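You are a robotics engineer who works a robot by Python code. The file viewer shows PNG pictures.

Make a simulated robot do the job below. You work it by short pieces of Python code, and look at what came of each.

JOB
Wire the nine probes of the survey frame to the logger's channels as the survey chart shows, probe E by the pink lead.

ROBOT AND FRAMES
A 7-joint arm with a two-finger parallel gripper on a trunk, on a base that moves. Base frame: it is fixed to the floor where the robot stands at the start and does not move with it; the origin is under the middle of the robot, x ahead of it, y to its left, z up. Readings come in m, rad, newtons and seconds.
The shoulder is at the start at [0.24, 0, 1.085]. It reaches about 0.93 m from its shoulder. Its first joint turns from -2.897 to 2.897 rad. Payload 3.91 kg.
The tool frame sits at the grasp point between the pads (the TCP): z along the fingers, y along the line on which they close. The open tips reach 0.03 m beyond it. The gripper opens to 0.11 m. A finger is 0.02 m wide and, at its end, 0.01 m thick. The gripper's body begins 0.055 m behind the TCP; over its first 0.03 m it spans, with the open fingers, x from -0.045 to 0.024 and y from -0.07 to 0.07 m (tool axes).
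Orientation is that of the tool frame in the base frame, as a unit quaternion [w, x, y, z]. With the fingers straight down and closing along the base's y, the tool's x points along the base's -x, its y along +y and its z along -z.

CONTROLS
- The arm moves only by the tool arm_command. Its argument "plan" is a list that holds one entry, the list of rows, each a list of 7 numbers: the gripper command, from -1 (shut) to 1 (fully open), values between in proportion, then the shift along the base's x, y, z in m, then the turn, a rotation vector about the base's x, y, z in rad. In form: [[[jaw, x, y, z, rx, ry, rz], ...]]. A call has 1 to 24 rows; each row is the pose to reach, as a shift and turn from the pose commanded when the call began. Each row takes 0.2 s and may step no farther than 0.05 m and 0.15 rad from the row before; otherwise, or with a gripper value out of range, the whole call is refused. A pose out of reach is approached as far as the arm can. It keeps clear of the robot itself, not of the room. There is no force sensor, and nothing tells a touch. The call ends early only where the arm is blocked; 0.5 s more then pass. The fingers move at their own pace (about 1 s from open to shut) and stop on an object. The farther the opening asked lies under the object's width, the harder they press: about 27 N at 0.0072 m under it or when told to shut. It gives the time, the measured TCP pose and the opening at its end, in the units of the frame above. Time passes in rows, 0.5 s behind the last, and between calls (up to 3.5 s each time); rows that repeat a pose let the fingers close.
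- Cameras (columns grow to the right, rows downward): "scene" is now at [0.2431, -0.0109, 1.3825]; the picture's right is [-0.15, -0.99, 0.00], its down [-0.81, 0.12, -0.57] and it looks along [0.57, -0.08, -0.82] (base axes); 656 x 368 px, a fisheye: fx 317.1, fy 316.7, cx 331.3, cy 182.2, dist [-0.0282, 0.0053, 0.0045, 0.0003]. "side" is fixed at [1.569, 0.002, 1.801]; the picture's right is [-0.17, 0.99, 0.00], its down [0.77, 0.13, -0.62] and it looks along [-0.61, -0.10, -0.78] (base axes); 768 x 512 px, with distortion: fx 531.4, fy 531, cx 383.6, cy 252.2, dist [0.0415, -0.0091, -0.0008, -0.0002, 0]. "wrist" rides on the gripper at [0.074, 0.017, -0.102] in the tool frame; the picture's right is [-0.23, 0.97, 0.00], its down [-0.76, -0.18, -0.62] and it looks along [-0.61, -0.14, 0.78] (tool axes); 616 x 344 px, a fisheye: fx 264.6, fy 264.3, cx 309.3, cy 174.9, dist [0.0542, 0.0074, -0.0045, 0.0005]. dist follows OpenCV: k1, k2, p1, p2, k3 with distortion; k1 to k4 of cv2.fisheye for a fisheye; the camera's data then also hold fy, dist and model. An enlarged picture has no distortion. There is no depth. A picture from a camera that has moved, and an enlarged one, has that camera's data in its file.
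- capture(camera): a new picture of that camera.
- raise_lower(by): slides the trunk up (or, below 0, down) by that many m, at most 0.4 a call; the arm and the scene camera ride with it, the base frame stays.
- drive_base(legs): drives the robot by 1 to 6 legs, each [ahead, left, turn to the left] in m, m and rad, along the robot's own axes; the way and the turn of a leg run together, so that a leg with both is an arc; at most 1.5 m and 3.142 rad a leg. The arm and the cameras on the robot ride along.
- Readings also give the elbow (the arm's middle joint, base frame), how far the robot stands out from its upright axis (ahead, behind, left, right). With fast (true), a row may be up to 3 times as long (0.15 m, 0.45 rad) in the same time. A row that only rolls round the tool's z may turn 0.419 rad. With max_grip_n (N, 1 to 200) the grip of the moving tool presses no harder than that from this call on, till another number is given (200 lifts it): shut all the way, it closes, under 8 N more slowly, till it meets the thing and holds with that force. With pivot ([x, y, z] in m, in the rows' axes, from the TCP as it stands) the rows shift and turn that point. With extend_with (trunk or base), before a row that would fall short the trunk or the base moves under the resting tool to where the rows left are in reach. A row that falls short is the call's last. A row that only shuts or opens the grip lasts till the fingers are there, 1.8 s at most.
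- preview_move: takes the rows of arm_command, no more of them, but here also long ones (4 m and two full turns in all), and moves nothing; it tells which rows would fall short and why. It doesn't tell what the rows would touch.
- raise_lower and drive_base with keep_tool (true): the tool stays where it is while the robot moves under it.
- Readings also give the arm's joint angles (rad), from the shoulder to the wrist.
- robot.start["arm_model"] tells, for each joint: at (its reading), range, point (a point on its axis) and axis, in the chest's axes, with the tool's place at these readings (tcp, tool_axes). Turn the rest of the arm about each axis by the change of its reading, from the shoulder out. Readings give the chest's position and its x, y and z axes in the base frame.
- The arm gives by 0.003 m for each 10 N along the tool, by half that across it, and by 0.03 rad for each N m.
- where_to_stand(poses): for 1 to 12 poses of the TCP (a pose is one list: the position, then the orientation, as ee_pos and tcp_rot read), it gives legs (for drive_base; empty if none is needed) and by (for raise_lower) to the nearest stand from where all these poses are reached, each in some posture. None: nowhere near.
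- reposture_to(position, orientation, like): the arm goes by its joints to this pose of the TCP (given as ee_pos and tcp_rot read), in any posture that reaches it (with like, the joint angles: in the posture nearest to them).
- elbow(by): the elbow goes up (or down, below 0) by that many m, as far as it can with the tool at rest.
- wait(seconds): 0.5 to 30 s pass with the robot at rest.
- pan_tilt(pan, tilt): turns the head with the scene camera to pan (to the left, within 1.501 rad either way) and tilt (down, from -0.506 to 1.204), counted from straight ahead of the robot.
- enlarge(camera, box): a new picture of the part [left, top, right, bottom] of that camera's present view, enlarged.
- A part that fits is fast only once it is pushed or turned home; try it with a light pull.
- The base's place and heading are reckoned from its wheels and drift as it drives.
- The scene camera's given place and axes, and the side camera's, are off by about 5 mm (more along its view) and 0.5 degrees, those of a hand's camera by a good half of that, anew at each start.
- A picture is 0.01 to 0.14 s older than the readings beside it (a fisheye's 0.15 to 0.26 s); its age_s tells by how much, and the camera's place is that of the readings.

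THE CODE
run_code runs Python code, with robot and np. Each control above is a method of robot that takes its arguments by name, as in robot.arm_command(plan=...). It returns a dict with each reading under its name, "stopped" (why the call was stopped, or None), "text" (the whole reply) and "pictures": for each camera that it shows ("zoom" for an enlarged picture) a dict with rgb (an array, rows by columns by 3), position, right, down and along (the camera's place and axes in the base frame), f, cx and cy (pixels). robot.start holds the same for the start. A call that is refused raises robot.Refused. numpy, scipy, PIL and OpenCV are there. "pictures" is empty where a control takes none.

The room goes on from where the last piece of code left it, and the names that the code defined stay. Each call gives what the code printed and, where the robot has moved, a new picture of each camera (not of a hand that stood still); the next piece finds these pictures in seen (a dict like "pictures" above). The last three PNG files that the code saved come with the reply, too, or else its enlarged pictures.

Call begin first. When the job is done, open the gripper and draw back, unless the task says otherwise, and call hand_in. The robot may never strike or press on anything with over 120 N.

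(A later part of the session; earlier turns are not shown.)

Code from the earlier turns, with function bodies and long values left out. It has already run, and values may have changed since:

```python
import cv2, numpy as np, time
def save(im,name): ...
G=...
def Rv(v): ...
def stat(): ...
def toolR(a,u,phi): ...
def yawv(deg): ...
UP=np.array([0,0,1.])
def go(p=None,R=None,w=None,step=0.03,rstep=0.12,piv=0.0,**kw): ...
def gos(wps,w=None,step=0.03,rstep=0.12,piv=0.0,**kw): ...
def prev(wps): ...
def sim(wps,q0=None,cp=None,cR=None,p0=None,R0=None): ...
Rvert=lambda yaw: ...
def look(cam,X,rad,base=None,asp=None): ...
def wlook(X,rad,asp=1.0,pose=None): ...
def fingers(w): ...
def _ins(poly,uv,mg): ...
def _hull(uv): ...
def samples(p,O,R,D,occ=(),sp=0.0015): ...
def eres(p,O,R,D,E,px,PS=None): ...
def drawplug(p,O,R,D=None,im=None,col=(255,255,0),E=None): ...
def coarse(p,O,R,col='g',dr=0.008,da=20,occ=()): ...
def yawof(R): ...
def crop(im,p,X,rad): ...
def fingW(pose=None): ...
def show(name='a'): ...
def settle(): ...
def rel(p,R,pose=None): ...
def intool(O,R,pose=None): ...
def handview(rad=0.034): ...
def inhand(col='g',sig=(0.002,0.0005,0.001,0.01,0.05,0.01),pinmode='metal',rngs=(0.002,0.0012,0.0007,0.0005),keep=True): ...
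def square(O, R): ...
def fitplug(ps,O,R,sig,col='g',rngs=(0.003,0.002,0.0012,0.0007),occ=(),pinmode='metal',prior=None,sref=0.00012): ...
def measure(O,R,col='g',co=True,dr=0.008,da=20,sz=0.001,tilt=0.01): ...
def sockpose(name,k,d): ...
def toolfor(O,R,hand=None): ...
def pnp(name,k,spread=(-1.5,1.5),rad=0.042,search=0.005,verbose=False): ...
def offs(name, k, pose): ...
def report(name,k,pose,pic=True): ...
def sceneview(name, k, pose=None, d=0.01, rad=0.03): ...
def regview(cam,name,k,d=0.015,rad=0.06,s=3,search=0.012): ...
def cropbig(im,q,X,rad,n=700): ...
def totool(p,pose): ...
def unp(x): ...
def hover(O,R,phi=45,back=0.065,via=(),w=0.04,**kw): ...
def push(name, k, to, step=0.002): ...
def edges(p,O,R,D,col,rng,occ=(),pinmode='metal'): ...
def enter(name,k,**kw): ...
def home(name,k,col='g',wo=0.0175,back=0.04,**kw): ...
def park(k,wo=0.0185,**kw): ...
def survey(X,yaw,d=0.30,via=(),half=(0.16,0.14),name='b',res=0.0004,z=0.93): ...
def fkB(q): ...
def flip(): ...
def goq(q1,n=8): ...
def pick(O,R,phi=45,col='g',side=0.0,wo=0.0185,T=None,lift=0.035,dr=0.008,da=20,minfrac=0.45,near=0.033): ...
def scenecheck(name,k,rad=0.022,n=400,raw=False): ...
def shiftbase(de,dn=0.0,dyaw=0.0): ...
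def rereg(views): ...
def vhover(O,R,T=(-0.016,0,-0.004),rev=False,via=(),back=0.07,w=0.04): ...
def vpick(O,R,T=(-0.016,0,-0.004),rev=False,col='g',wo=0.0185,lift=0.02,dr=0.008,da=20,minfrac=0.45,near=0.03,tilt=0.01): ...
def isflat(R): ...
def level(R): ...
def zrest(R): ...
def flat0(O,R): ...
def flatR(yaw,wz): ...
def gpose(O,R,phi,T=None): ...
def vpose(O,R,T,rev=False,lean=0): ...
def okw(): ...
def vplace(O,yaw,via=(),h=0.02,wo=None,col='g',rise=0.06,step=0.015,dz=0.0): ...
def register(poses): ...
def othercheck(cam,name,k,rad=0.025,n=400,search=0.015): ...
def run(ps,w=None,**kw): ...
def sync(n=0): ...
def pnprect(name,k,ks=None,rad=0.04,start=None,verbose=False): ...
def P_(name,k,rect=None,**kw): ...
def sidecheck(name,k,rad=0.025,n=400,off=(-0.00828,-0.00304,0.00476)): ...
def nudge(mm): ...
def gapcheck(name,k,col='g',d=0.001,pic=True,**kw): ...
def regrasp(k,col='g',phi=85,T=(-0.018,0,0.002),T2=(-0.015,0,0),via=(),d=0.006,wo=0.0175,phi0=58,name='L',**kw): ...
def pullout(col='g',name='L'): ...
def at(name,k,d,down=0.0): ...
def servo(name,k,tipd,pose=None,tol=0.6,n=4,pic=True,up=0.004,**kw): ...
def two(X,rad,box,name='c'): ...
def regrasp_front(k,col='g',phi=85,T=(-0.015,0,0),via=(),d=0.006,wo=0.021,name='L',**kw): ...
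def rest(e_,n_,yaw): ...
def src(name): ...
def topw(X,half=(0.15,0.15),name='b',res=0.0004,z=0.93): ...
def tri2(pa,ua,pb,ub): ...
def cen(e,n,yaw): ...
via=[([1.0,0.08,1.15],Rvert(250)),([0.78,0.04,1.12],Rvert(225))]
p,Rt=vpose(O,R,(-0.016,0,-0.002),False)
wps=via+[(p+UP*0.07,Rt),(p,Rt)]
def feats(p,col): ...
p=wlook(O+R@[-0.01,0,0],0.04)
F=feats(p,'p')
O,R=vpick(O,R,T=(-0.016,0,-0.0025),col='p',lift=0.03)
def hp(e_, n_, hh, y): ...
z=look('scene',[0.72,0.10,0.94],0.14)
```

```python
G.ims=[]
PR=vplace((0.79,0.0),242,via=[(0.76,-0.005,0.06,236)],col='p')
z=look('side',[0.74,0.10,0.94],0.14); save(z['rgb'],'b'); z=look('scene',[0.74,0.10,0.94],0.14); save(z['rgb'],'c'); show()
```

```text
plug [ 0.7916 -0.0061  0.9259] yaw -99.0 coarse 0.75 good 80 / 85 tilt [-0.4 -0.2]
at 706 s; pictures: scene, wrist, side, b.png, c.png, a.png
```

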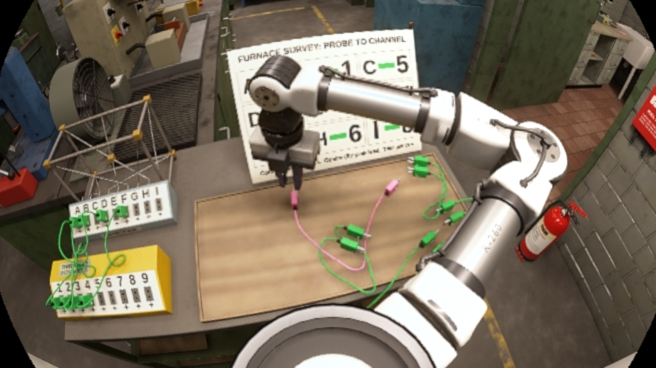

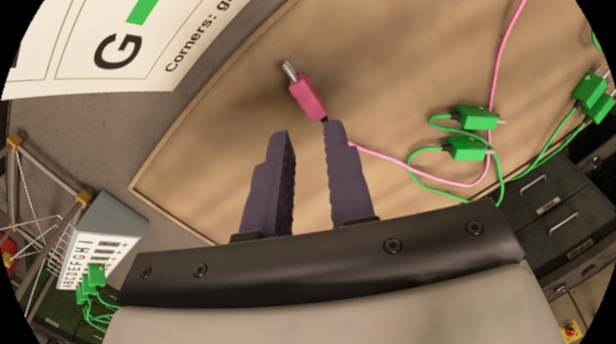

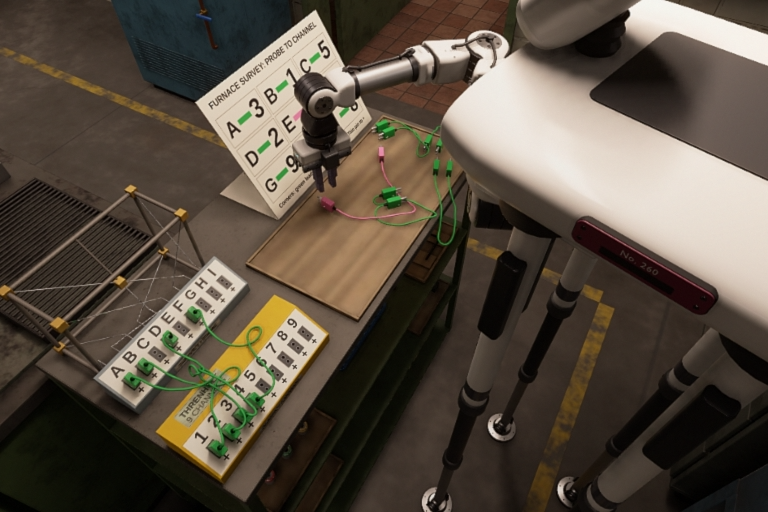

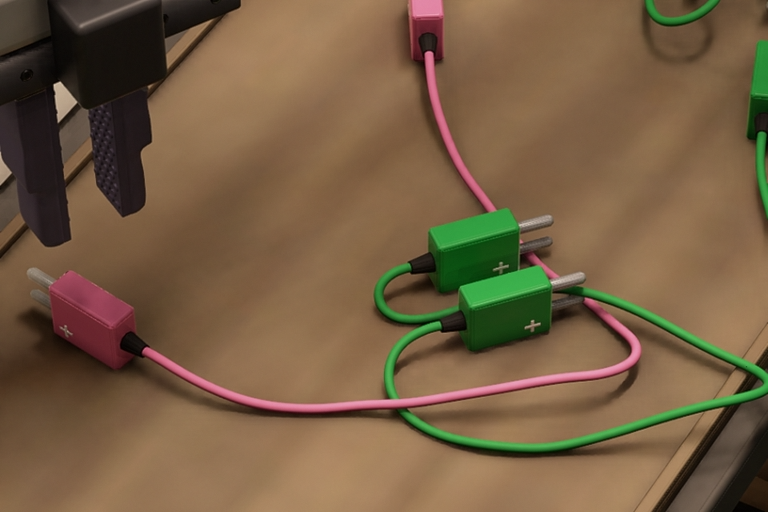

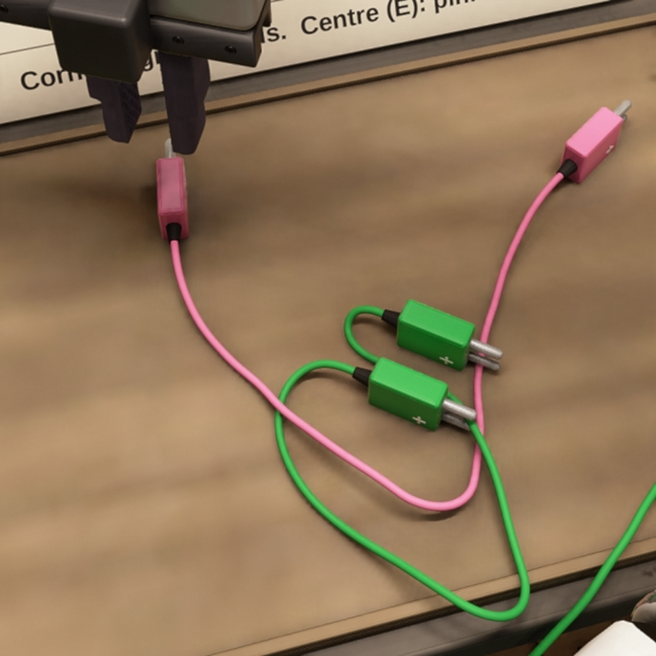

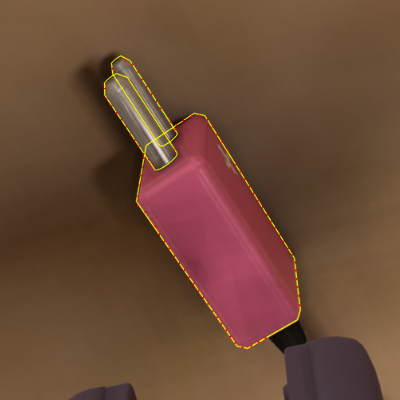

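```python
G.ims=[]
src('gpose')
O,R=cen(0.697,0.113,139)
via=[([0.78,0.03,1.07],Rvert(200))]
T=(-0.015,0,-0.001)
p,Rt=gpose(O,R,65,T); wps=via+[(p-Rt[:,2]*0.07,Rt),(p,Rt)]; sim(wps); print(prev(wps))
hover(O,R,65,via=via,back=0.07)
O,R,I=measure(O,R,'g',dr=0.008,da=12,sz=0.0007); show()
```

```text
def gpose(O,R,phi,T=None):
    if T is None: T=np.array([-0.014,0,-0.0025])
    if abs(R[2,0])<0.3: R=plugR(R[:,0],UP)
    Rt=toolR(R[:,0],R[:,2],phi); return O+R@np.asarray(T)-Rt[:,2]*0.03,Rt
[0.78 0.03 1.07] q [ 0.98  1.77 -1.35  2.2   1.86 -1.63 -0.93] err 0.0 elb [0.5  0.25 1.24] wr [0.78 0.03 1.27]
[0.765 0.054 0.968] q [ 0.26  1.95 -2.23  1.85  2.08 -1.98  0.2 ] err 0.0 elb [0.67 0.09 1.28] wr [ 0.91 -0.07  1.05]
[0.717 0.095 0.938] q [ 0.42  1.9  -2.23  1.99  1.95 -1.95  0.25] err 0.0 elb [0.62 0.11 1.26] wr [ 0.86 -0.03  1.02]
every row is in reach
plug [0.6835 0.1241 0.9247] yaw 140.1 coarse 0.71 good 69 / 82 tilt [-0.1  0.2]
at 711 s; pictures: scene, wrist, side, a.png
```

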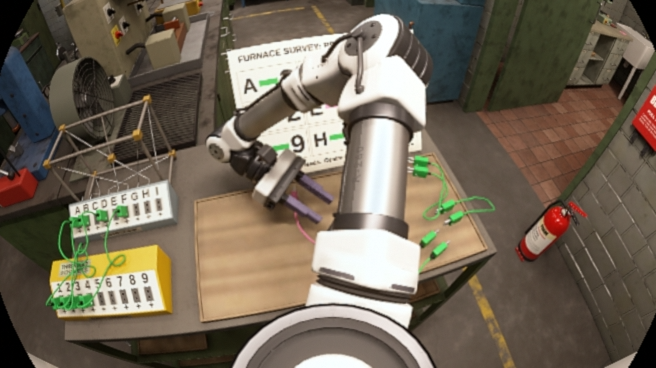

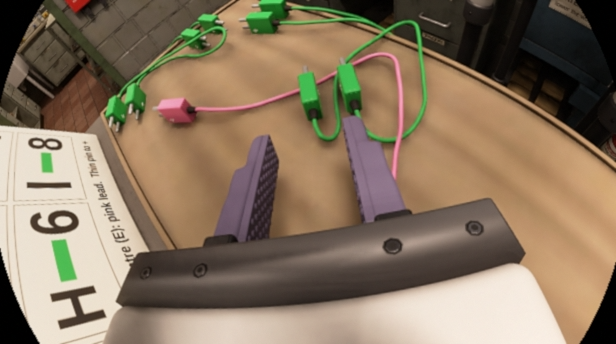

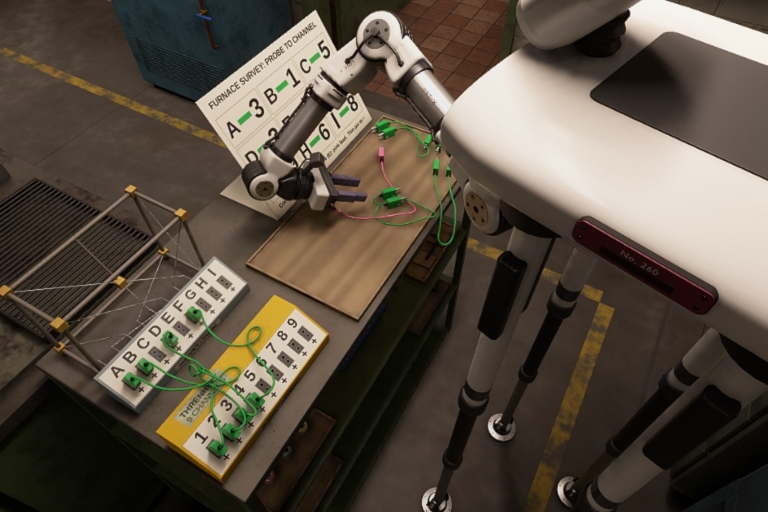

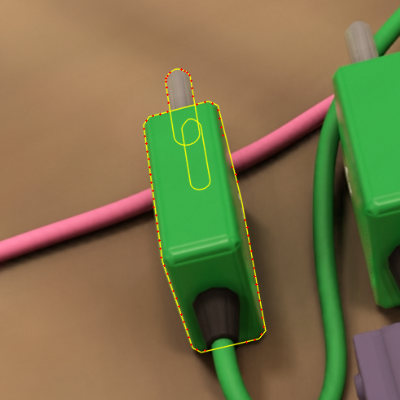

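```python
G.ims=[]
go(G.p+[0,0.01,0.05],step=0.015)
O,R=flat0(O,R); T=(-0.015,0,-0.001)
p,Rt=gpose(O,R,25,T); wps=[(p-Rt[:,2]*0.07+UP*0.03,Rt),(p,Rt)]; sim(wps)
hover(O,R,25,back=0.07)
O,R,I=measure(O,R,'g',dr=0.008,da=12,sz=0.0007); z=look('side',[0.76,0.06,0.94],0.14); save(z['rgb'],'b'); show()
```

```text
[0.727 0.087 1.046] q [ 0.96  1.89 -1.52  2.24  1.91 -1.85  0.13] err 0.0 elb [0.51 0.25 1.28] wr [0.79 0.03 1.23]
[0.705 0.106 0.952] q [ 1.01  1.76 -1.74  2.31  1.66 -1.75  0.15] err 0.0 elb [0.49 0.26 1.23] wr [0.77 0.05 1.14]
plug [0.6831 0.1247 0.9254] yaw 140.3 coarse 0.76 good 61 / 69 tilt [ 0.3 -0.2]
at 715 s; pictures: scene, wrist, side, b.png, a.png
```

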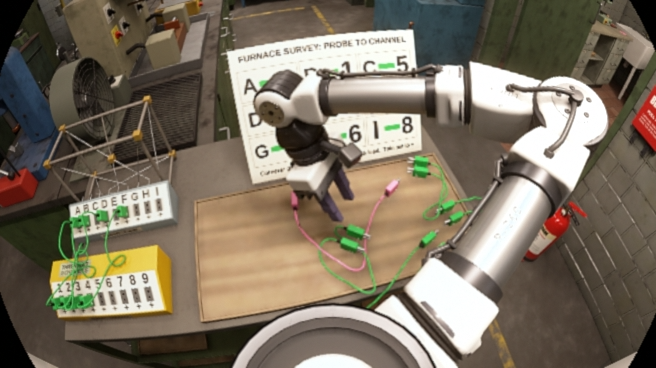

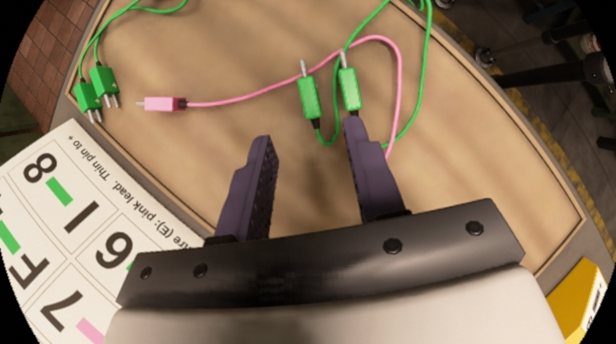

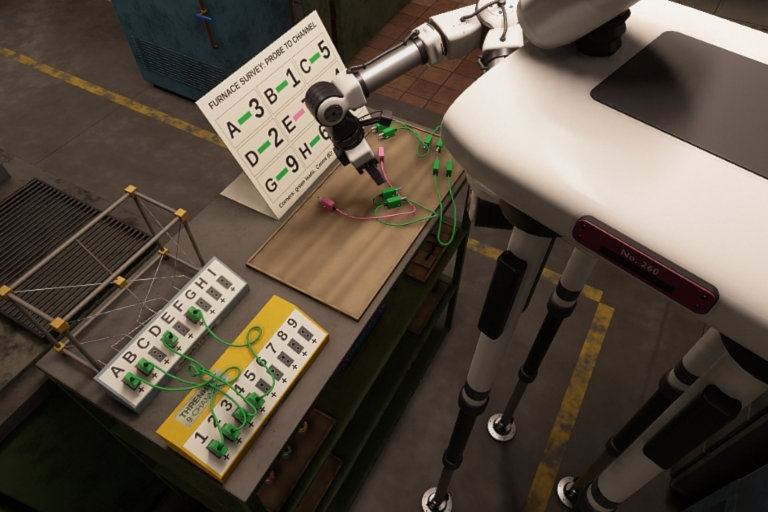

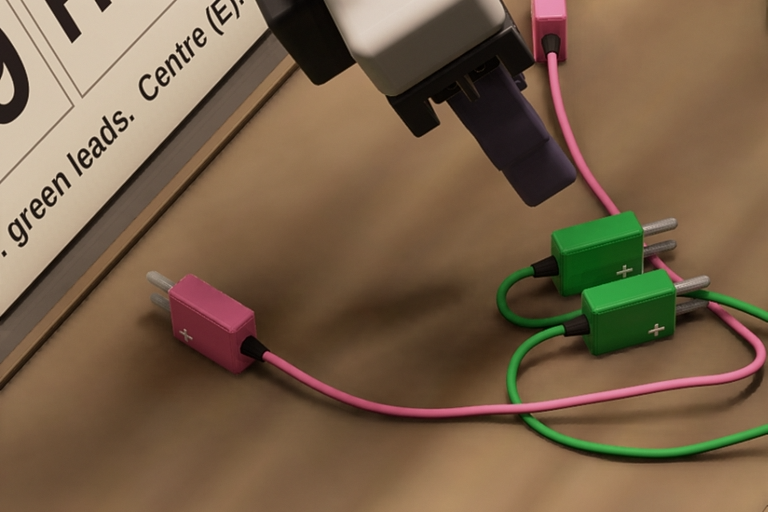

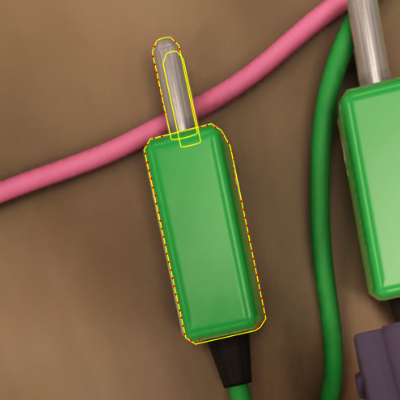

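```python
G.ims=[]
O,R=pick(O,R,25,'g',T=np.array([-0.015,0,-0.001]),lift=0.012); G.zgrasp=G.p[2]-0.012
gos([hp(0.660,0.115,0.025,140),hp(0.655,0.135,0.06,138)],step=0.01); settle(); stat()
z=look('side',[0.72,0.14,0.94],0.12); save(z['rgb'],'b'); z=look('scene',[0.72,0.14,0.94],0.12); save(z['rgb'],'c'); show()
```

```text
plug [0.6831 0.1247 0.9253] yaw 140.4 coarse 0.80 good 62 / 69 tilt [ 0.4 -0.2]
plug [0.683  0.1255 0.9249] yaw 140.5 coarse 0.76 good 56 / 65 tilt [-0.5  0.1]
t 719.4 p [0.7037 0.1063 0.9533] err_mm [-2.5 -1.9  2.1] rot_deg [-0.05  0.39  0.18] w 0.0188 q [ 0.99  1.85 -1.78  2.32  1.7  -1.67  0.13] elb [0.5  0.26 1.26] chestz 1.164
plug [0.6824 0.1247 0.9243] yaw 140.3 coarse 0.69 good 48 / 56 tilt [-0.5  0.1]
before grip [14.0162 -0.7711 37.353 ]
in hand [13.9043  0.0513 37.9009] phi 24.8 d [ 0.13 -0.06 -0.59 -0.38 -0.18  0.01] sd [0.11 0.09 0.55 0.23 0.56 0.21] good 26 / 35 w 0.0117
t 724.2 p [0.6725 0.1141 1.0187] err_mm [-3.8 -1.9  3.9] rot_deg [0.05 0.09 0.19] w 0.0117 q [ 1.14  1.93 -1.61  2.31  1.83 -1.74  0.03] elb [0.49 0.31 1.29] chestz 1.164
at 724 s; pictures: scene, wrist, side, b.png, c.png, a.png
```

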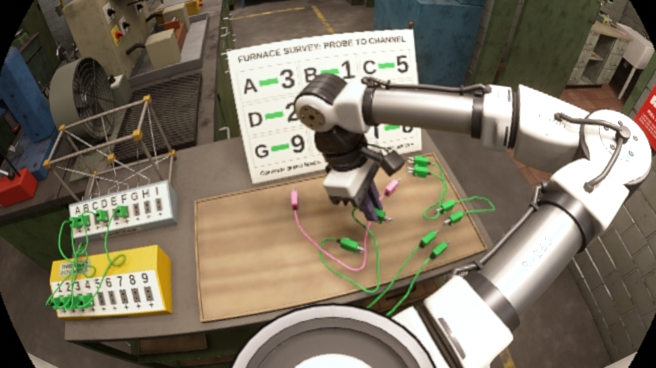

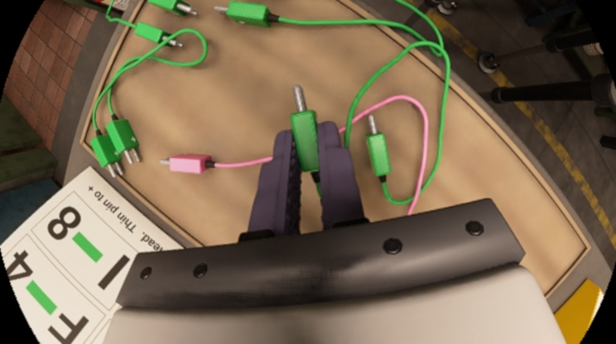

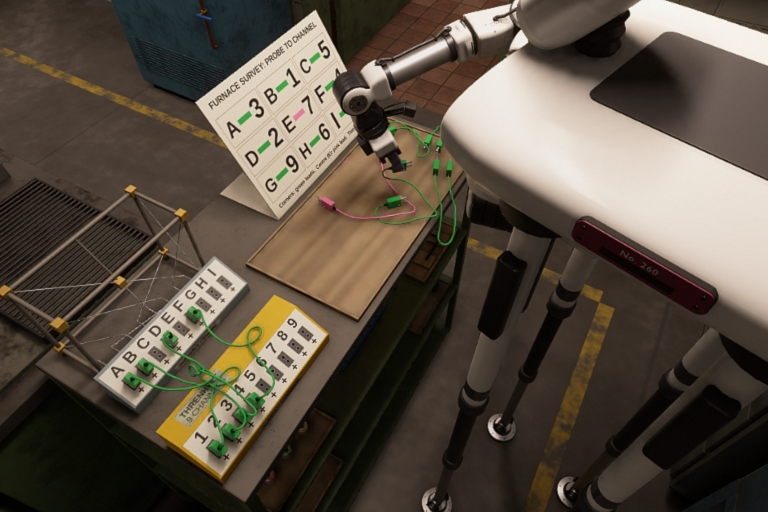

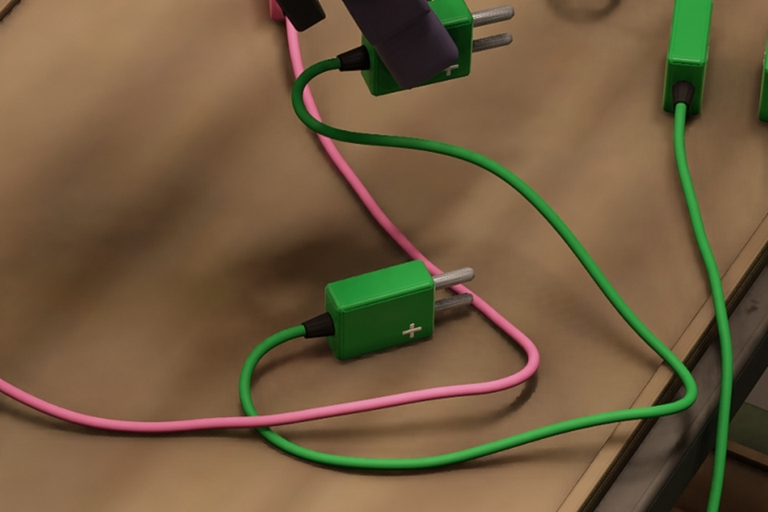

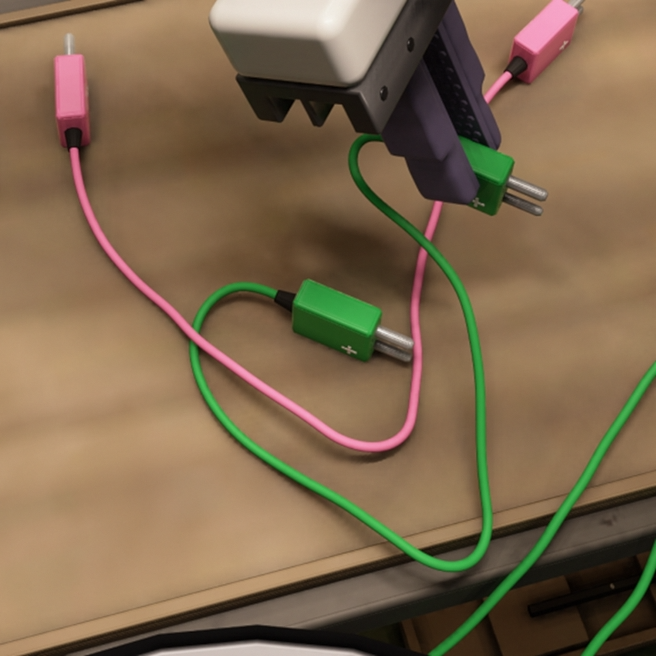

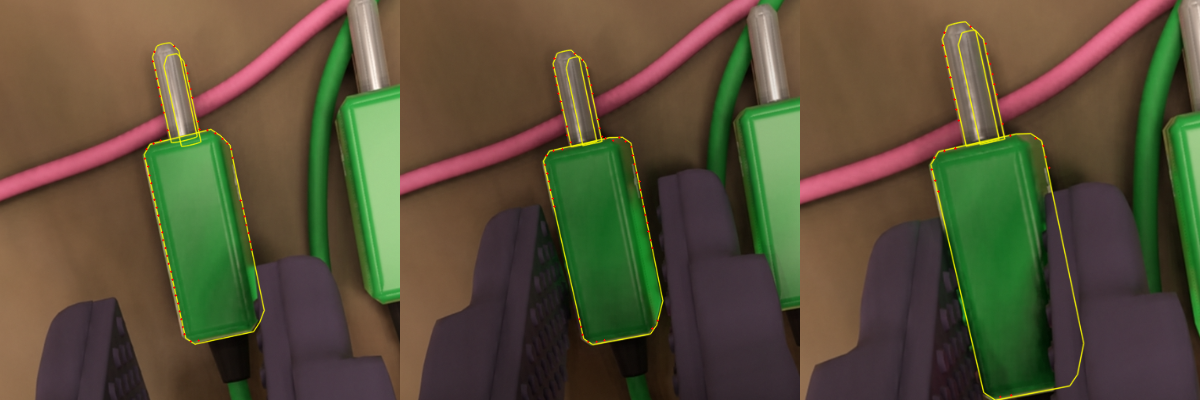

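```python
G.ims=[]
via=[(0.68,0.15,0.12,142),(0.76,0.15,0.12,152),(0.83,0.145,0.07,168)]
wps=[hp(*v) for v in via]+[hp(0.845,0.145,0.0,172)]; sim(wps); print(prev(wps))
gos(wps[:3],step=0.015); settle()
z=look('side',[0.79,0.13,0.94],0.14); save(z['rgb'],'b')
```

```text
[0.703 0.133 1.075] q [ 1.16  2.   -1.42  2.36  1.99 -1.81  0.03] err 0.0 elb [0.5  0.32 1.32] wr [0.77 0.08 1.26]
[0.785 0.137 1.075] q [ 0.91  2.02 -1.39  2.42  2.06 -1.78  0.16] err 0.0 elb [0.54 0.24 1.33] wr [0.86 0.1  1.26]
[0.858 0.139 1.025] q [ 0.59  2.   -1.55  2.46  1.94 -1.68  0.2 ] err 0.0 elb [0.6  0.16 1.31] wr [0.94 0.12 1.21]
[0.873 0.141 0.955] q [ 0.44  1.93 -1.79  2.47  1.75 -1.58  0.26] err 0.0 elb [0.63 0.12 1.28] wr [0.96 0.13 1.14]
every row is in reach
at 729 s; pictures: scene, wrist, side, b.png
```

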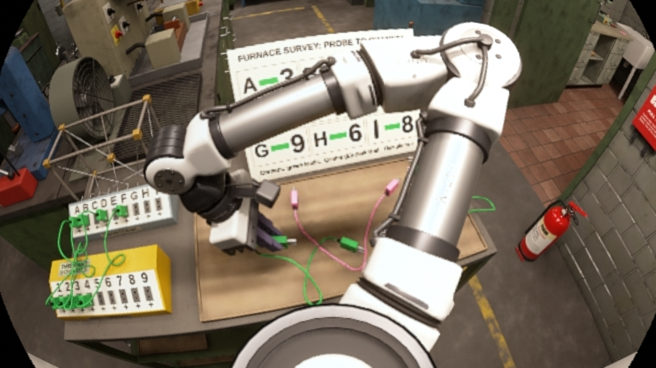

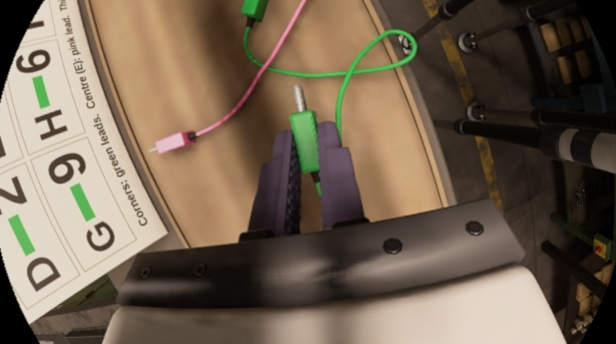

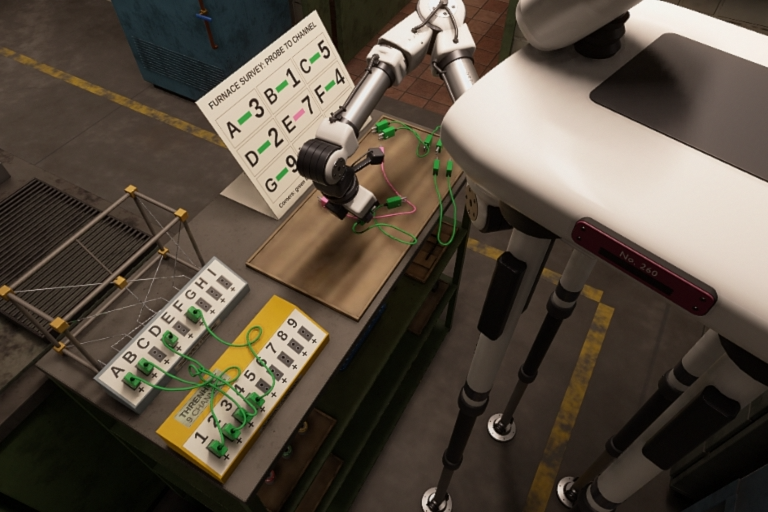

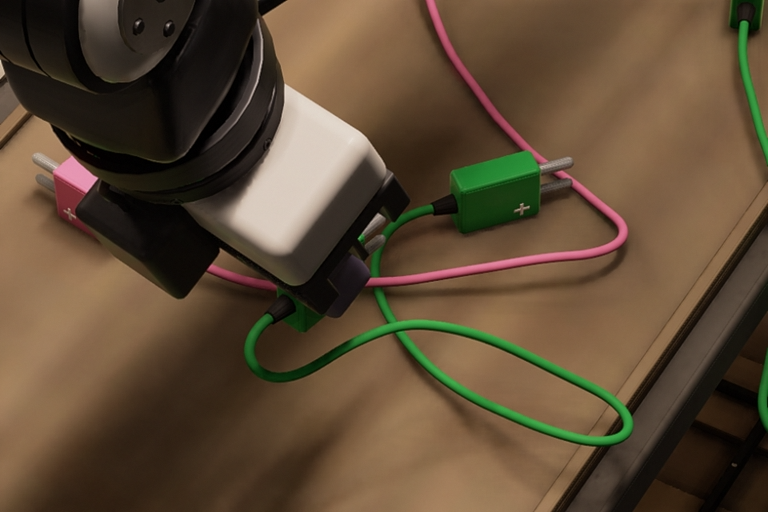

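```python
G.ims=[]
P5b=vplace((0.855,0.145),172)
z=look('side',[0.79,0.13,0.94],0.14); save(z['rgb'],'b'); show()
```

```text
plug [0.8532 0.1443 0.9258] yaw 172.3 coarse 0.65 good 44 / 54 tilt [0.1 0. ]
at 734 s; pictures: scene, wrist, side, b.png, a.png
```

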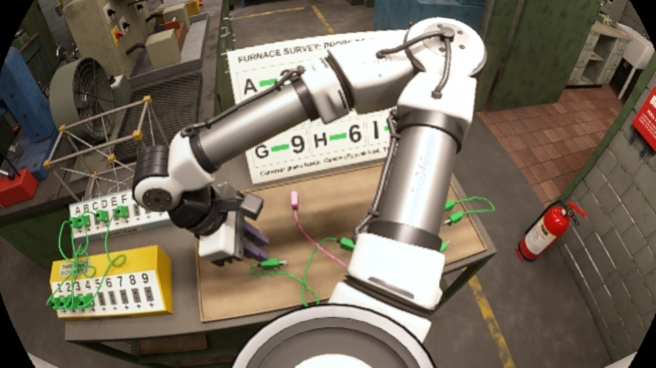

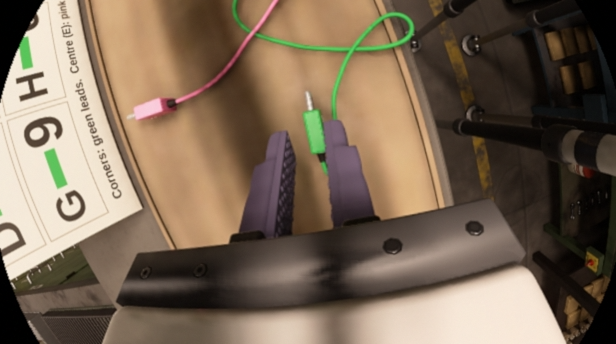

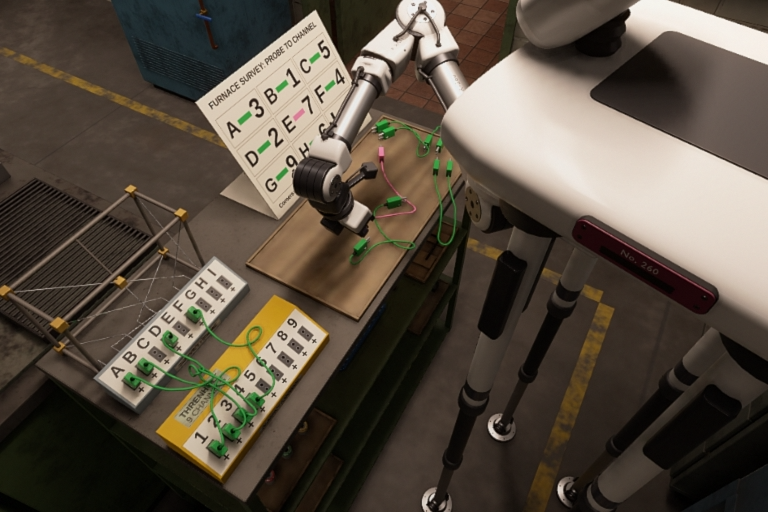

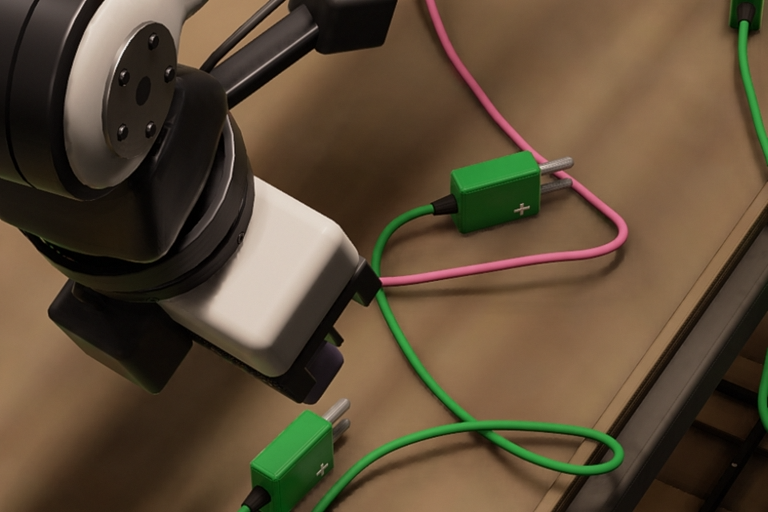

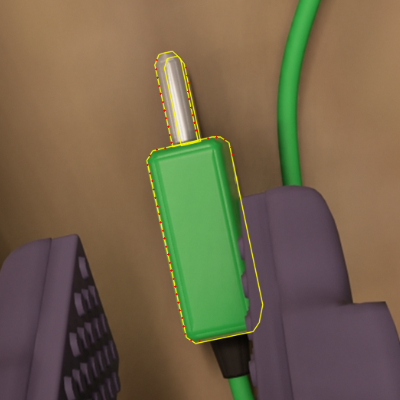

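```python
G.ims=[]
O,R=cen(0.587,0.033,214)
via=[([0.80,0.08,1.08],toolR(yawv(190),UP,15)),([0.68,0.07,1.07],toolR(yawv(210),UP,30))]
p,Rt=gpose(O,R,45); wps=via+[(p-Rt[:,2]*0.065+UP*0.03,Rt),(p-Rt[:,2]*0.065,Rt),(p,Rt)]; sim(wps); print(prev(wps))
```

```text
[0.8  0.08 1.08] q [ 0.89  1.87 -1.31  2.38  1.84 -1.76 -0.5 ] err 0.0 elb [0.52 0.23 1.28] wr [0.85 0.09 1.28]
[0.68 0.07 1.07] q [ 1.22  1.83 -1.35  2.49  1.44 -1.75 -1.09] err 0.0 elb [0.48 0.33 1.26] wr [0.77 0.12 1.25]
[0.641 0.07  1.021] q [ 1.26  1.84 -1.64  2.57  0.96 -1.7  -1.04] err 0.0223 elb [0.47 0.35 1.26] wr [0.75 0.14 1.17]
[0.641 0.07  0.991] q [ 1.23  1.81 -1.76  2.57  0.86 -1.69 -1.  ] err 0.0201 elb [0.47 0.34 1.24] wr [0.75 0.14 1.14]
[0.603 0.044 0.945] q [ 1.24  1.76 -1.91  2.48  0.7  -1.57 -1.06] err 0.0007 elb [0.47 0.34 1.22] wr [0.72 0.13 1.09]
would fall short: row 3, 4 (row 3: joint 4 at its end (1 is at the shoulder); short by 0.028 m and 0.122 rad; another posture of the arm reaches the last pose; with extend_with the robot looks for a place from which the rows are in reach)
at 734 s; pictures: scene, wrist, side
```

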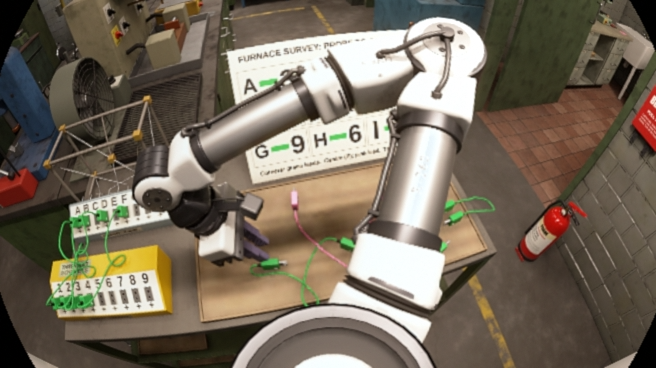

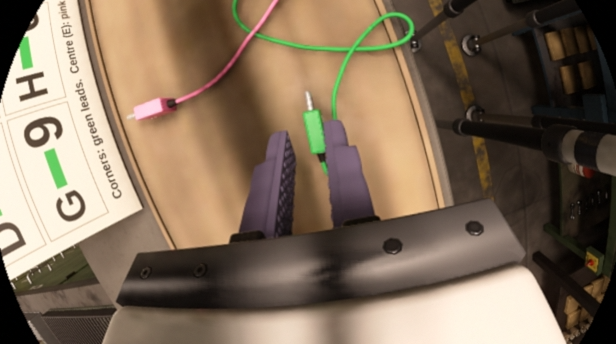

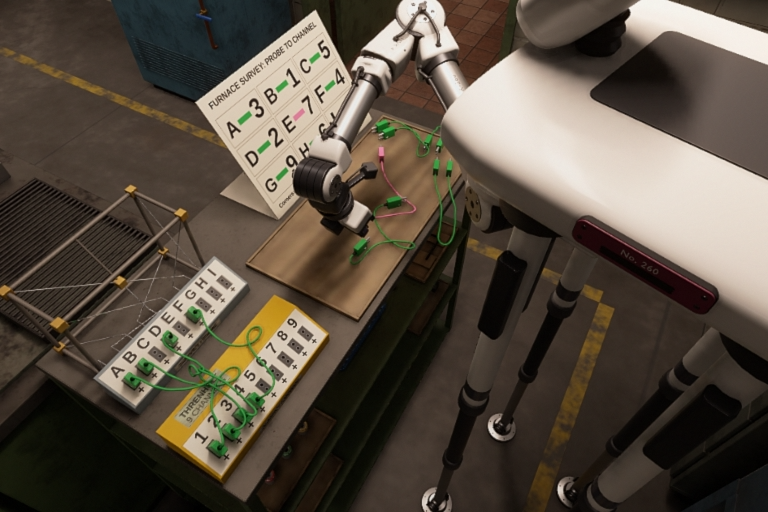

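```python
via=[([0.80,0.08,1.08],toolR(yawv(190),UP,15)),([0.68,0.06,1.07],toolR(yawv(210),UP,22))]
p,Rt=gpose(O,R,34); wps=via+[(p-Rt[:,2]*0.065+UP*0.03,Rt),(p-Rt[:,2]*0.065,Rt),(p,Rt)]; sim(wps); t=prev(wps); print(t)
if t.startswith('every'):
    hover(O,R,34,via=via)
    O,R,I=measure(O,R,'p',dr=0.008,da=12,sz=0.0007); show()
```

```text
[0.8  0.08 1.08] q [ 0.89  1.87 -1.31  2.38  1.84 -1.76 -0.5 ] err 0.0 elb [0.52 0.23 1.28] wr [0.85 0.09 1.28]
[0.68 0.06 1.07] q [ 1.21  1.77 -1.33  2.4   1.53 -1.74 -1.17] err 0.0 elb [0.47 0.33 1.24] wr [0.75 0.1  1.26]
[0.63  0.062 1.033] q [ 1.34  1.75 -1.49  2.5   1.17 -1.66 -1.26] err 0.0 elb [0.46 0.38 1.23] wr [0.72 0.13 1.2 ]
[0.63  0.062 1.003] q [ 1.32  1.72 -1.59  2.51  1.08 -1.64 -1.23] err 0.0 elb [0.46 0.37 1.22] wr [0.72 0.13 1.17]
[0.6   0.042 0.949] q [ 1.32  1.66 -1.76  2.41  0.91 -1.54 -1.27] err 0.0 elb [0.46 0.37 1.19] wr [0.69 0.11 1.12]
every row is in reach
plug [0.5743 0.0241 0.9253] yaw -147.7 coarse 0.69 good 68 / 78 tilt [-0.2 -0.2]
at 738 s; pictures: scene, wrist, side, a.png
```

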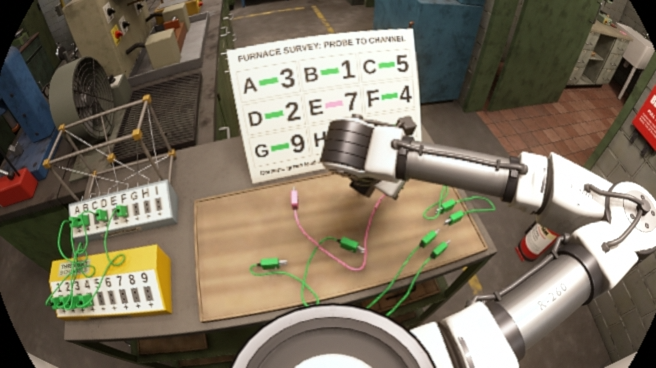

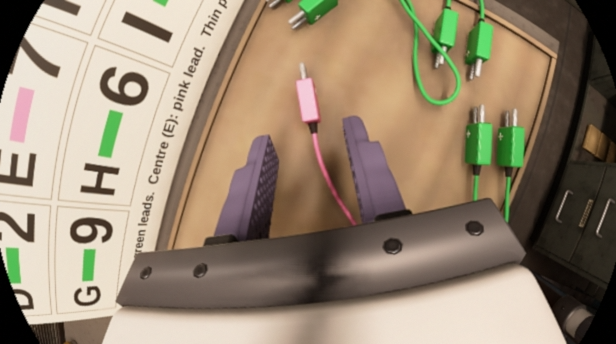

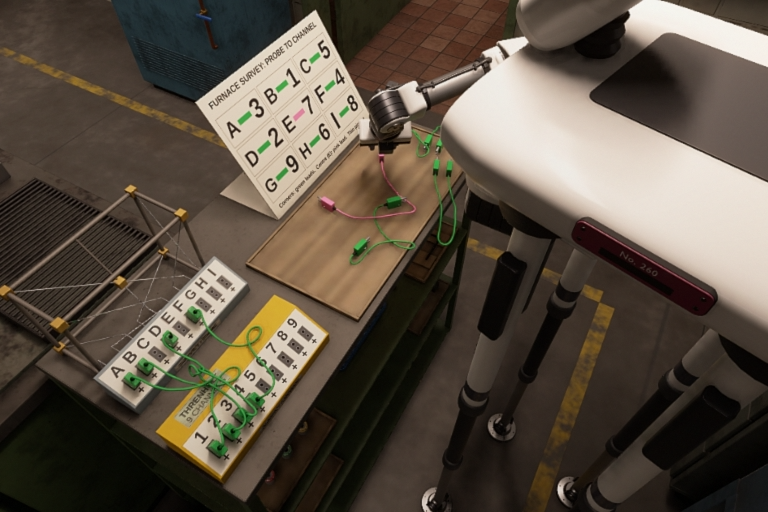

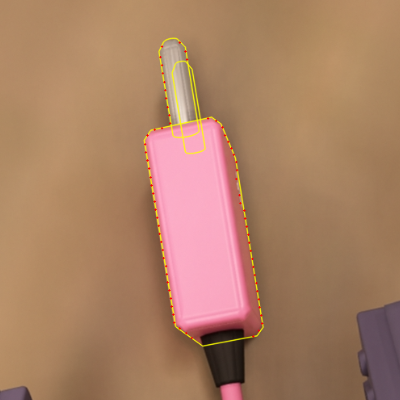

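```python
G.ims=[]
O,R=pick(O,R,34,'p',T=np.array([-0.015,0,-0.003]))
wps=[([0.59,0.09,1.03],toolR(yawv(205),UP,15)),([0.61,0.14,1.10],toolR(yawv(205),UP,0)),([0.67,0.13,1.17],toolR(yawv(215),UP,0))]
sim(wps); t=prev(wps); print(t)
if t.startswith('every'): gos(wps,step=0.015); settle()
z=look('side',[0.72,0.12,0.98],0.18); save(z['rgb'],'b'); show()
```

```text
plug [0.5743 0.0241 0.9253] yaw -147.7 coarse 0.77 good 68 / 78 tilt [-0.2 -0.2]
plug [0.5741 0.0243 0.9251] yaw -147.5 coarse 0.75 good 54 / 64 tilt [-0.2  0.2]
t 742.2 p [0.6008 0.04   0.9515] err_mm [-1.8 -2.1  4.5] rot_deg [-0.31  0.26  0.14] w 0.019 q [ 1.3   1.71 -1.77  2.4   0.94 -1.52 -1.22] elb [0.46 0.37 1.21] chestz 1.163
plug [0.5743 0.025  0.9248] yaw -147.9 coarse 0.66 good 46 / 53 tilt [-0.3  0. ]
before grip [12.6931  1.2558 38.0655]
in hand [12.6266 -0.0843 38.0384] phi 33.9 d [-0.07  0.04 -0.05 -0.34 -0.11  0.15] sd [0.16 0.09 0.6  0.23 0.59 0.19] good 32 / 33 w 0.0118
[0.59 0.09 1.03] q [ 1.49  1.77 -1.44  2.33  1.55 -1.57 -1.41] err 0.0 elb [0.47 0.43 1.24] wr [0.64 0.11 1.23]
[0.61 0.14 1.1 ] q [ 1.6   1.78 -1.21  2.28  1.96 -1.7  -1.53] err 0.0 elb [0.47 0.47 1.25] wr [0.61 0.14 1.3 ]
[0.67 0.13 1.17] q [ 1.47  1.88 -1.04  2.24  2.16 -1.76 -1.53] err 0.0 elb [0.48 0.43 1.29] wr [0.67 0.13 1.37]
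every row is in reach
at 749 s; pictures: scene, wrist, side, b.png, a.png
```

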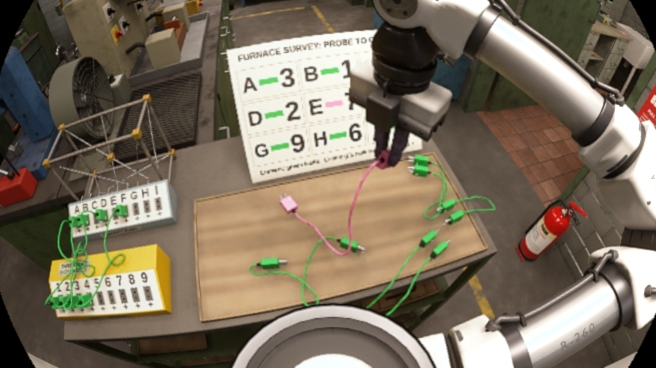

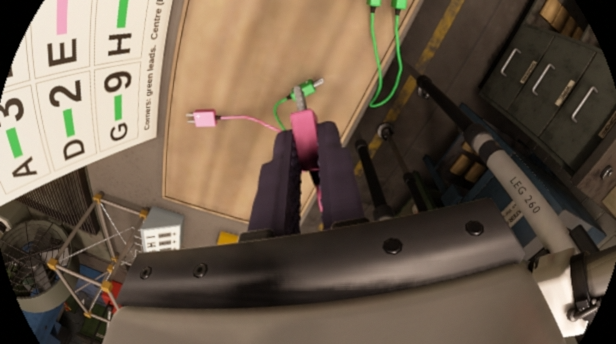

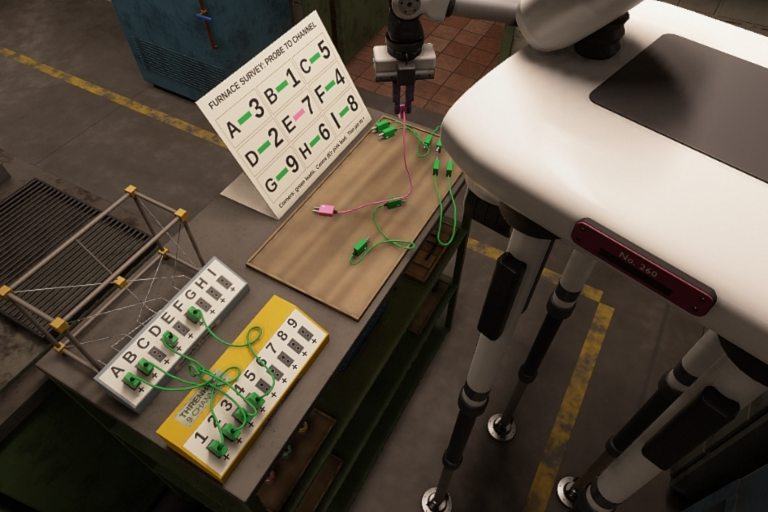

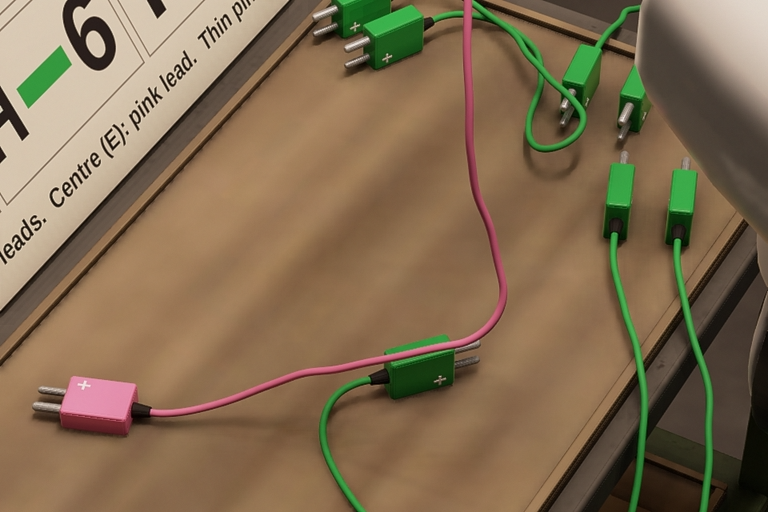

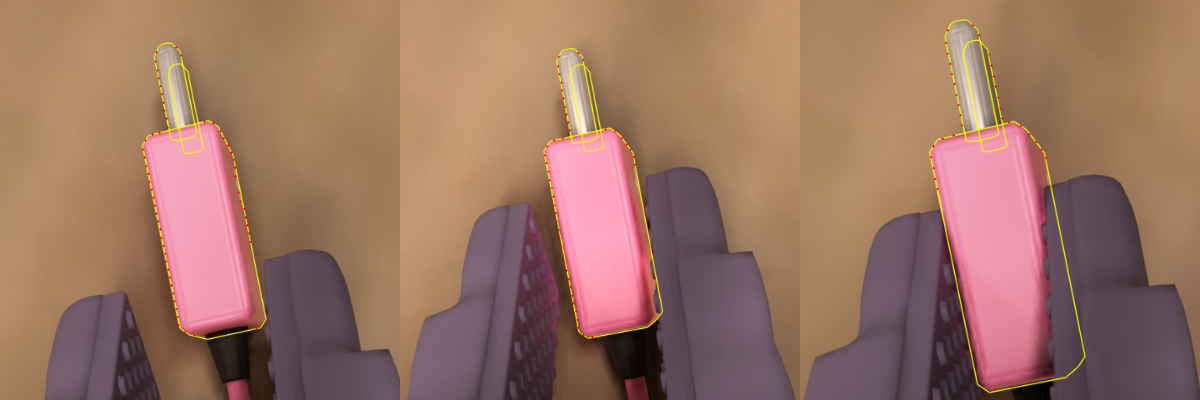

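```python
G.ims=[]
def sidecrop(X,rad,n=300):
    z=look('side',X,rad); im=z['rgb']; h,w=im.shape[:2]; im=im[:,(w-h)//2:(w+h)//2]; G.ims.append(cv2.resize(im,(n,n),interpolation=cv2.INTER_AREA))
p0=G.p.copy()
for y in (180,145,115,90):
    go(np.array([0.68,0.12,1.17]),toolR(yawv(y),UP,0),rstep=0.1); settle(); sidecrop([0.76,0.08,0.97],0.17,400)
stat(); show()
```

```text
t 757.9 p [0.6764 0.1156 1.1726] err_mm [-3.6 -4.4  2.6] rot_deg [0.32 0.06 0.05] w 0.0118 q [ 1.47  1.97 -1.08  2.21  2.19 -1.69  0.62] elb [0.49 0.43 1.32] chestz 1.16
at 758 s; pictures: scene, wrist, side, a.png
```

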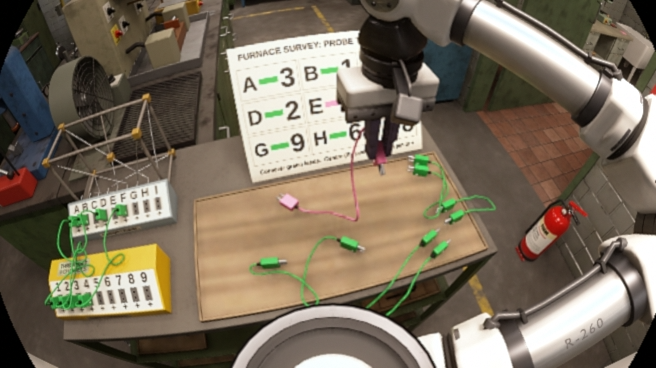

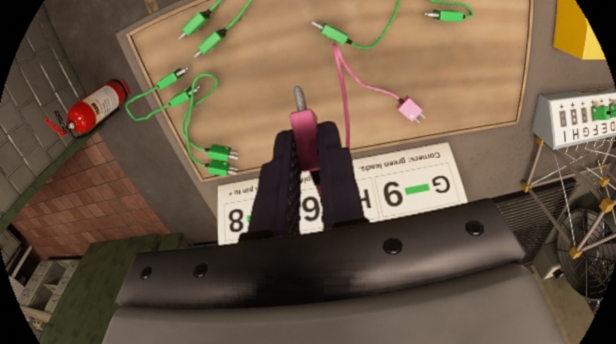

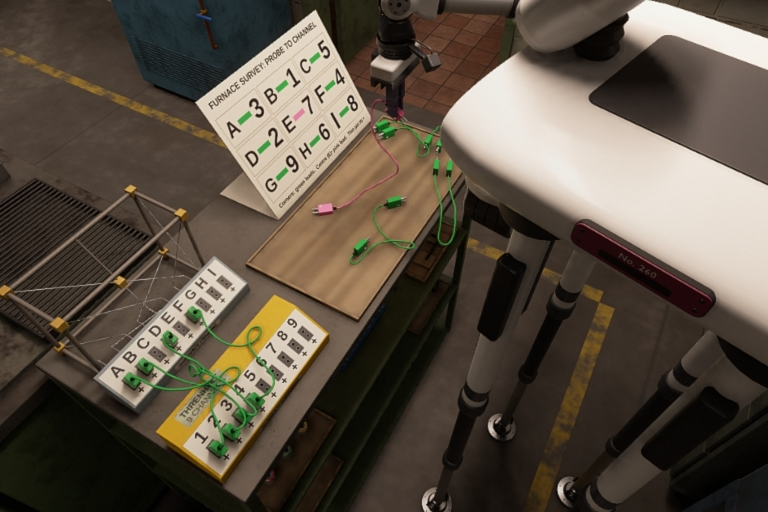

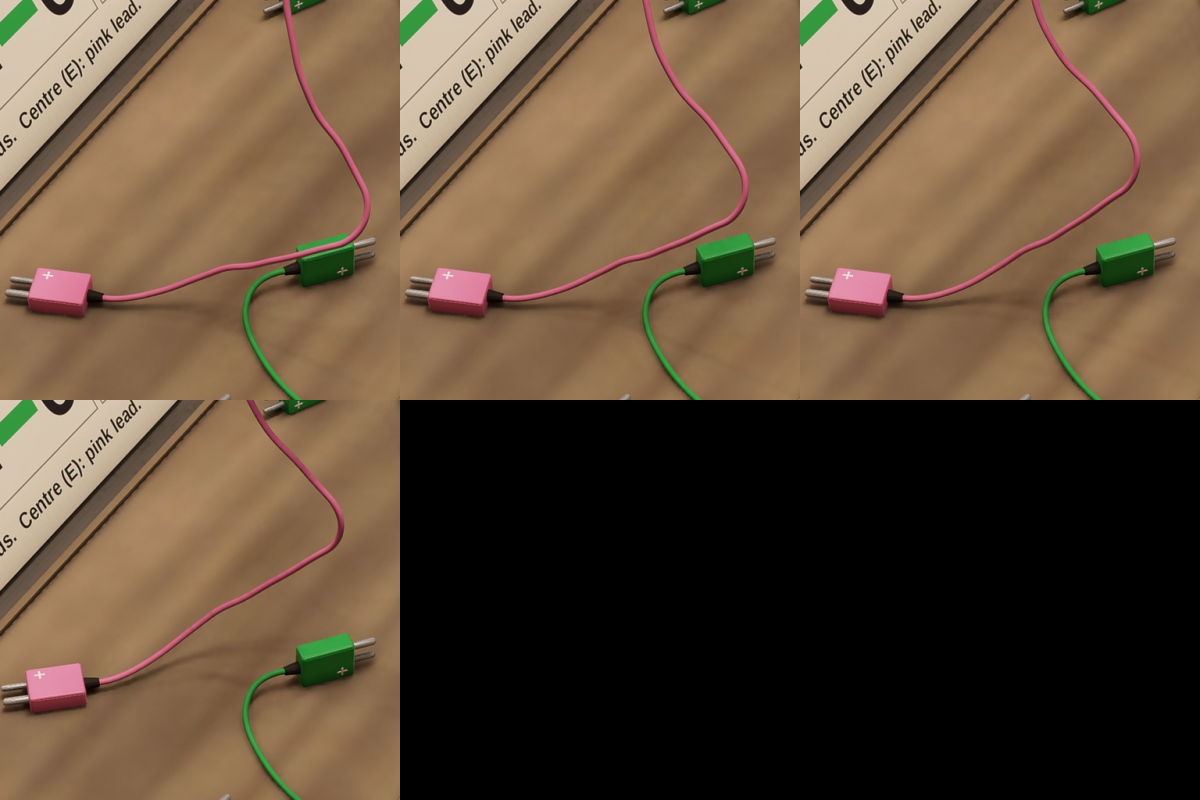

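```python
G.ims=[]
for y in (60,30,0,-28):
    go(np.array([0.68,0.12,1.17]),toolR(yawv(y),UP,0),rstep=0.1); settle(); sidecrop([0.76,0.07,0.99],0.19,400)
stat(); show()
```

```text
t 766.4 p [0.6775 0.1188 1.1733] err_mm [-2.5 -1.2  3.3] rot_deg [-0.02 -0.23  0.2 ] w 0.0118 q [ 1.47  1.95 -1.07  2.22  2.18 -1.7   2.68] elb [0.49 0.42 1.31] chestz 1.162
at 766 s; pictures: scene, wrist, side, a.png
```

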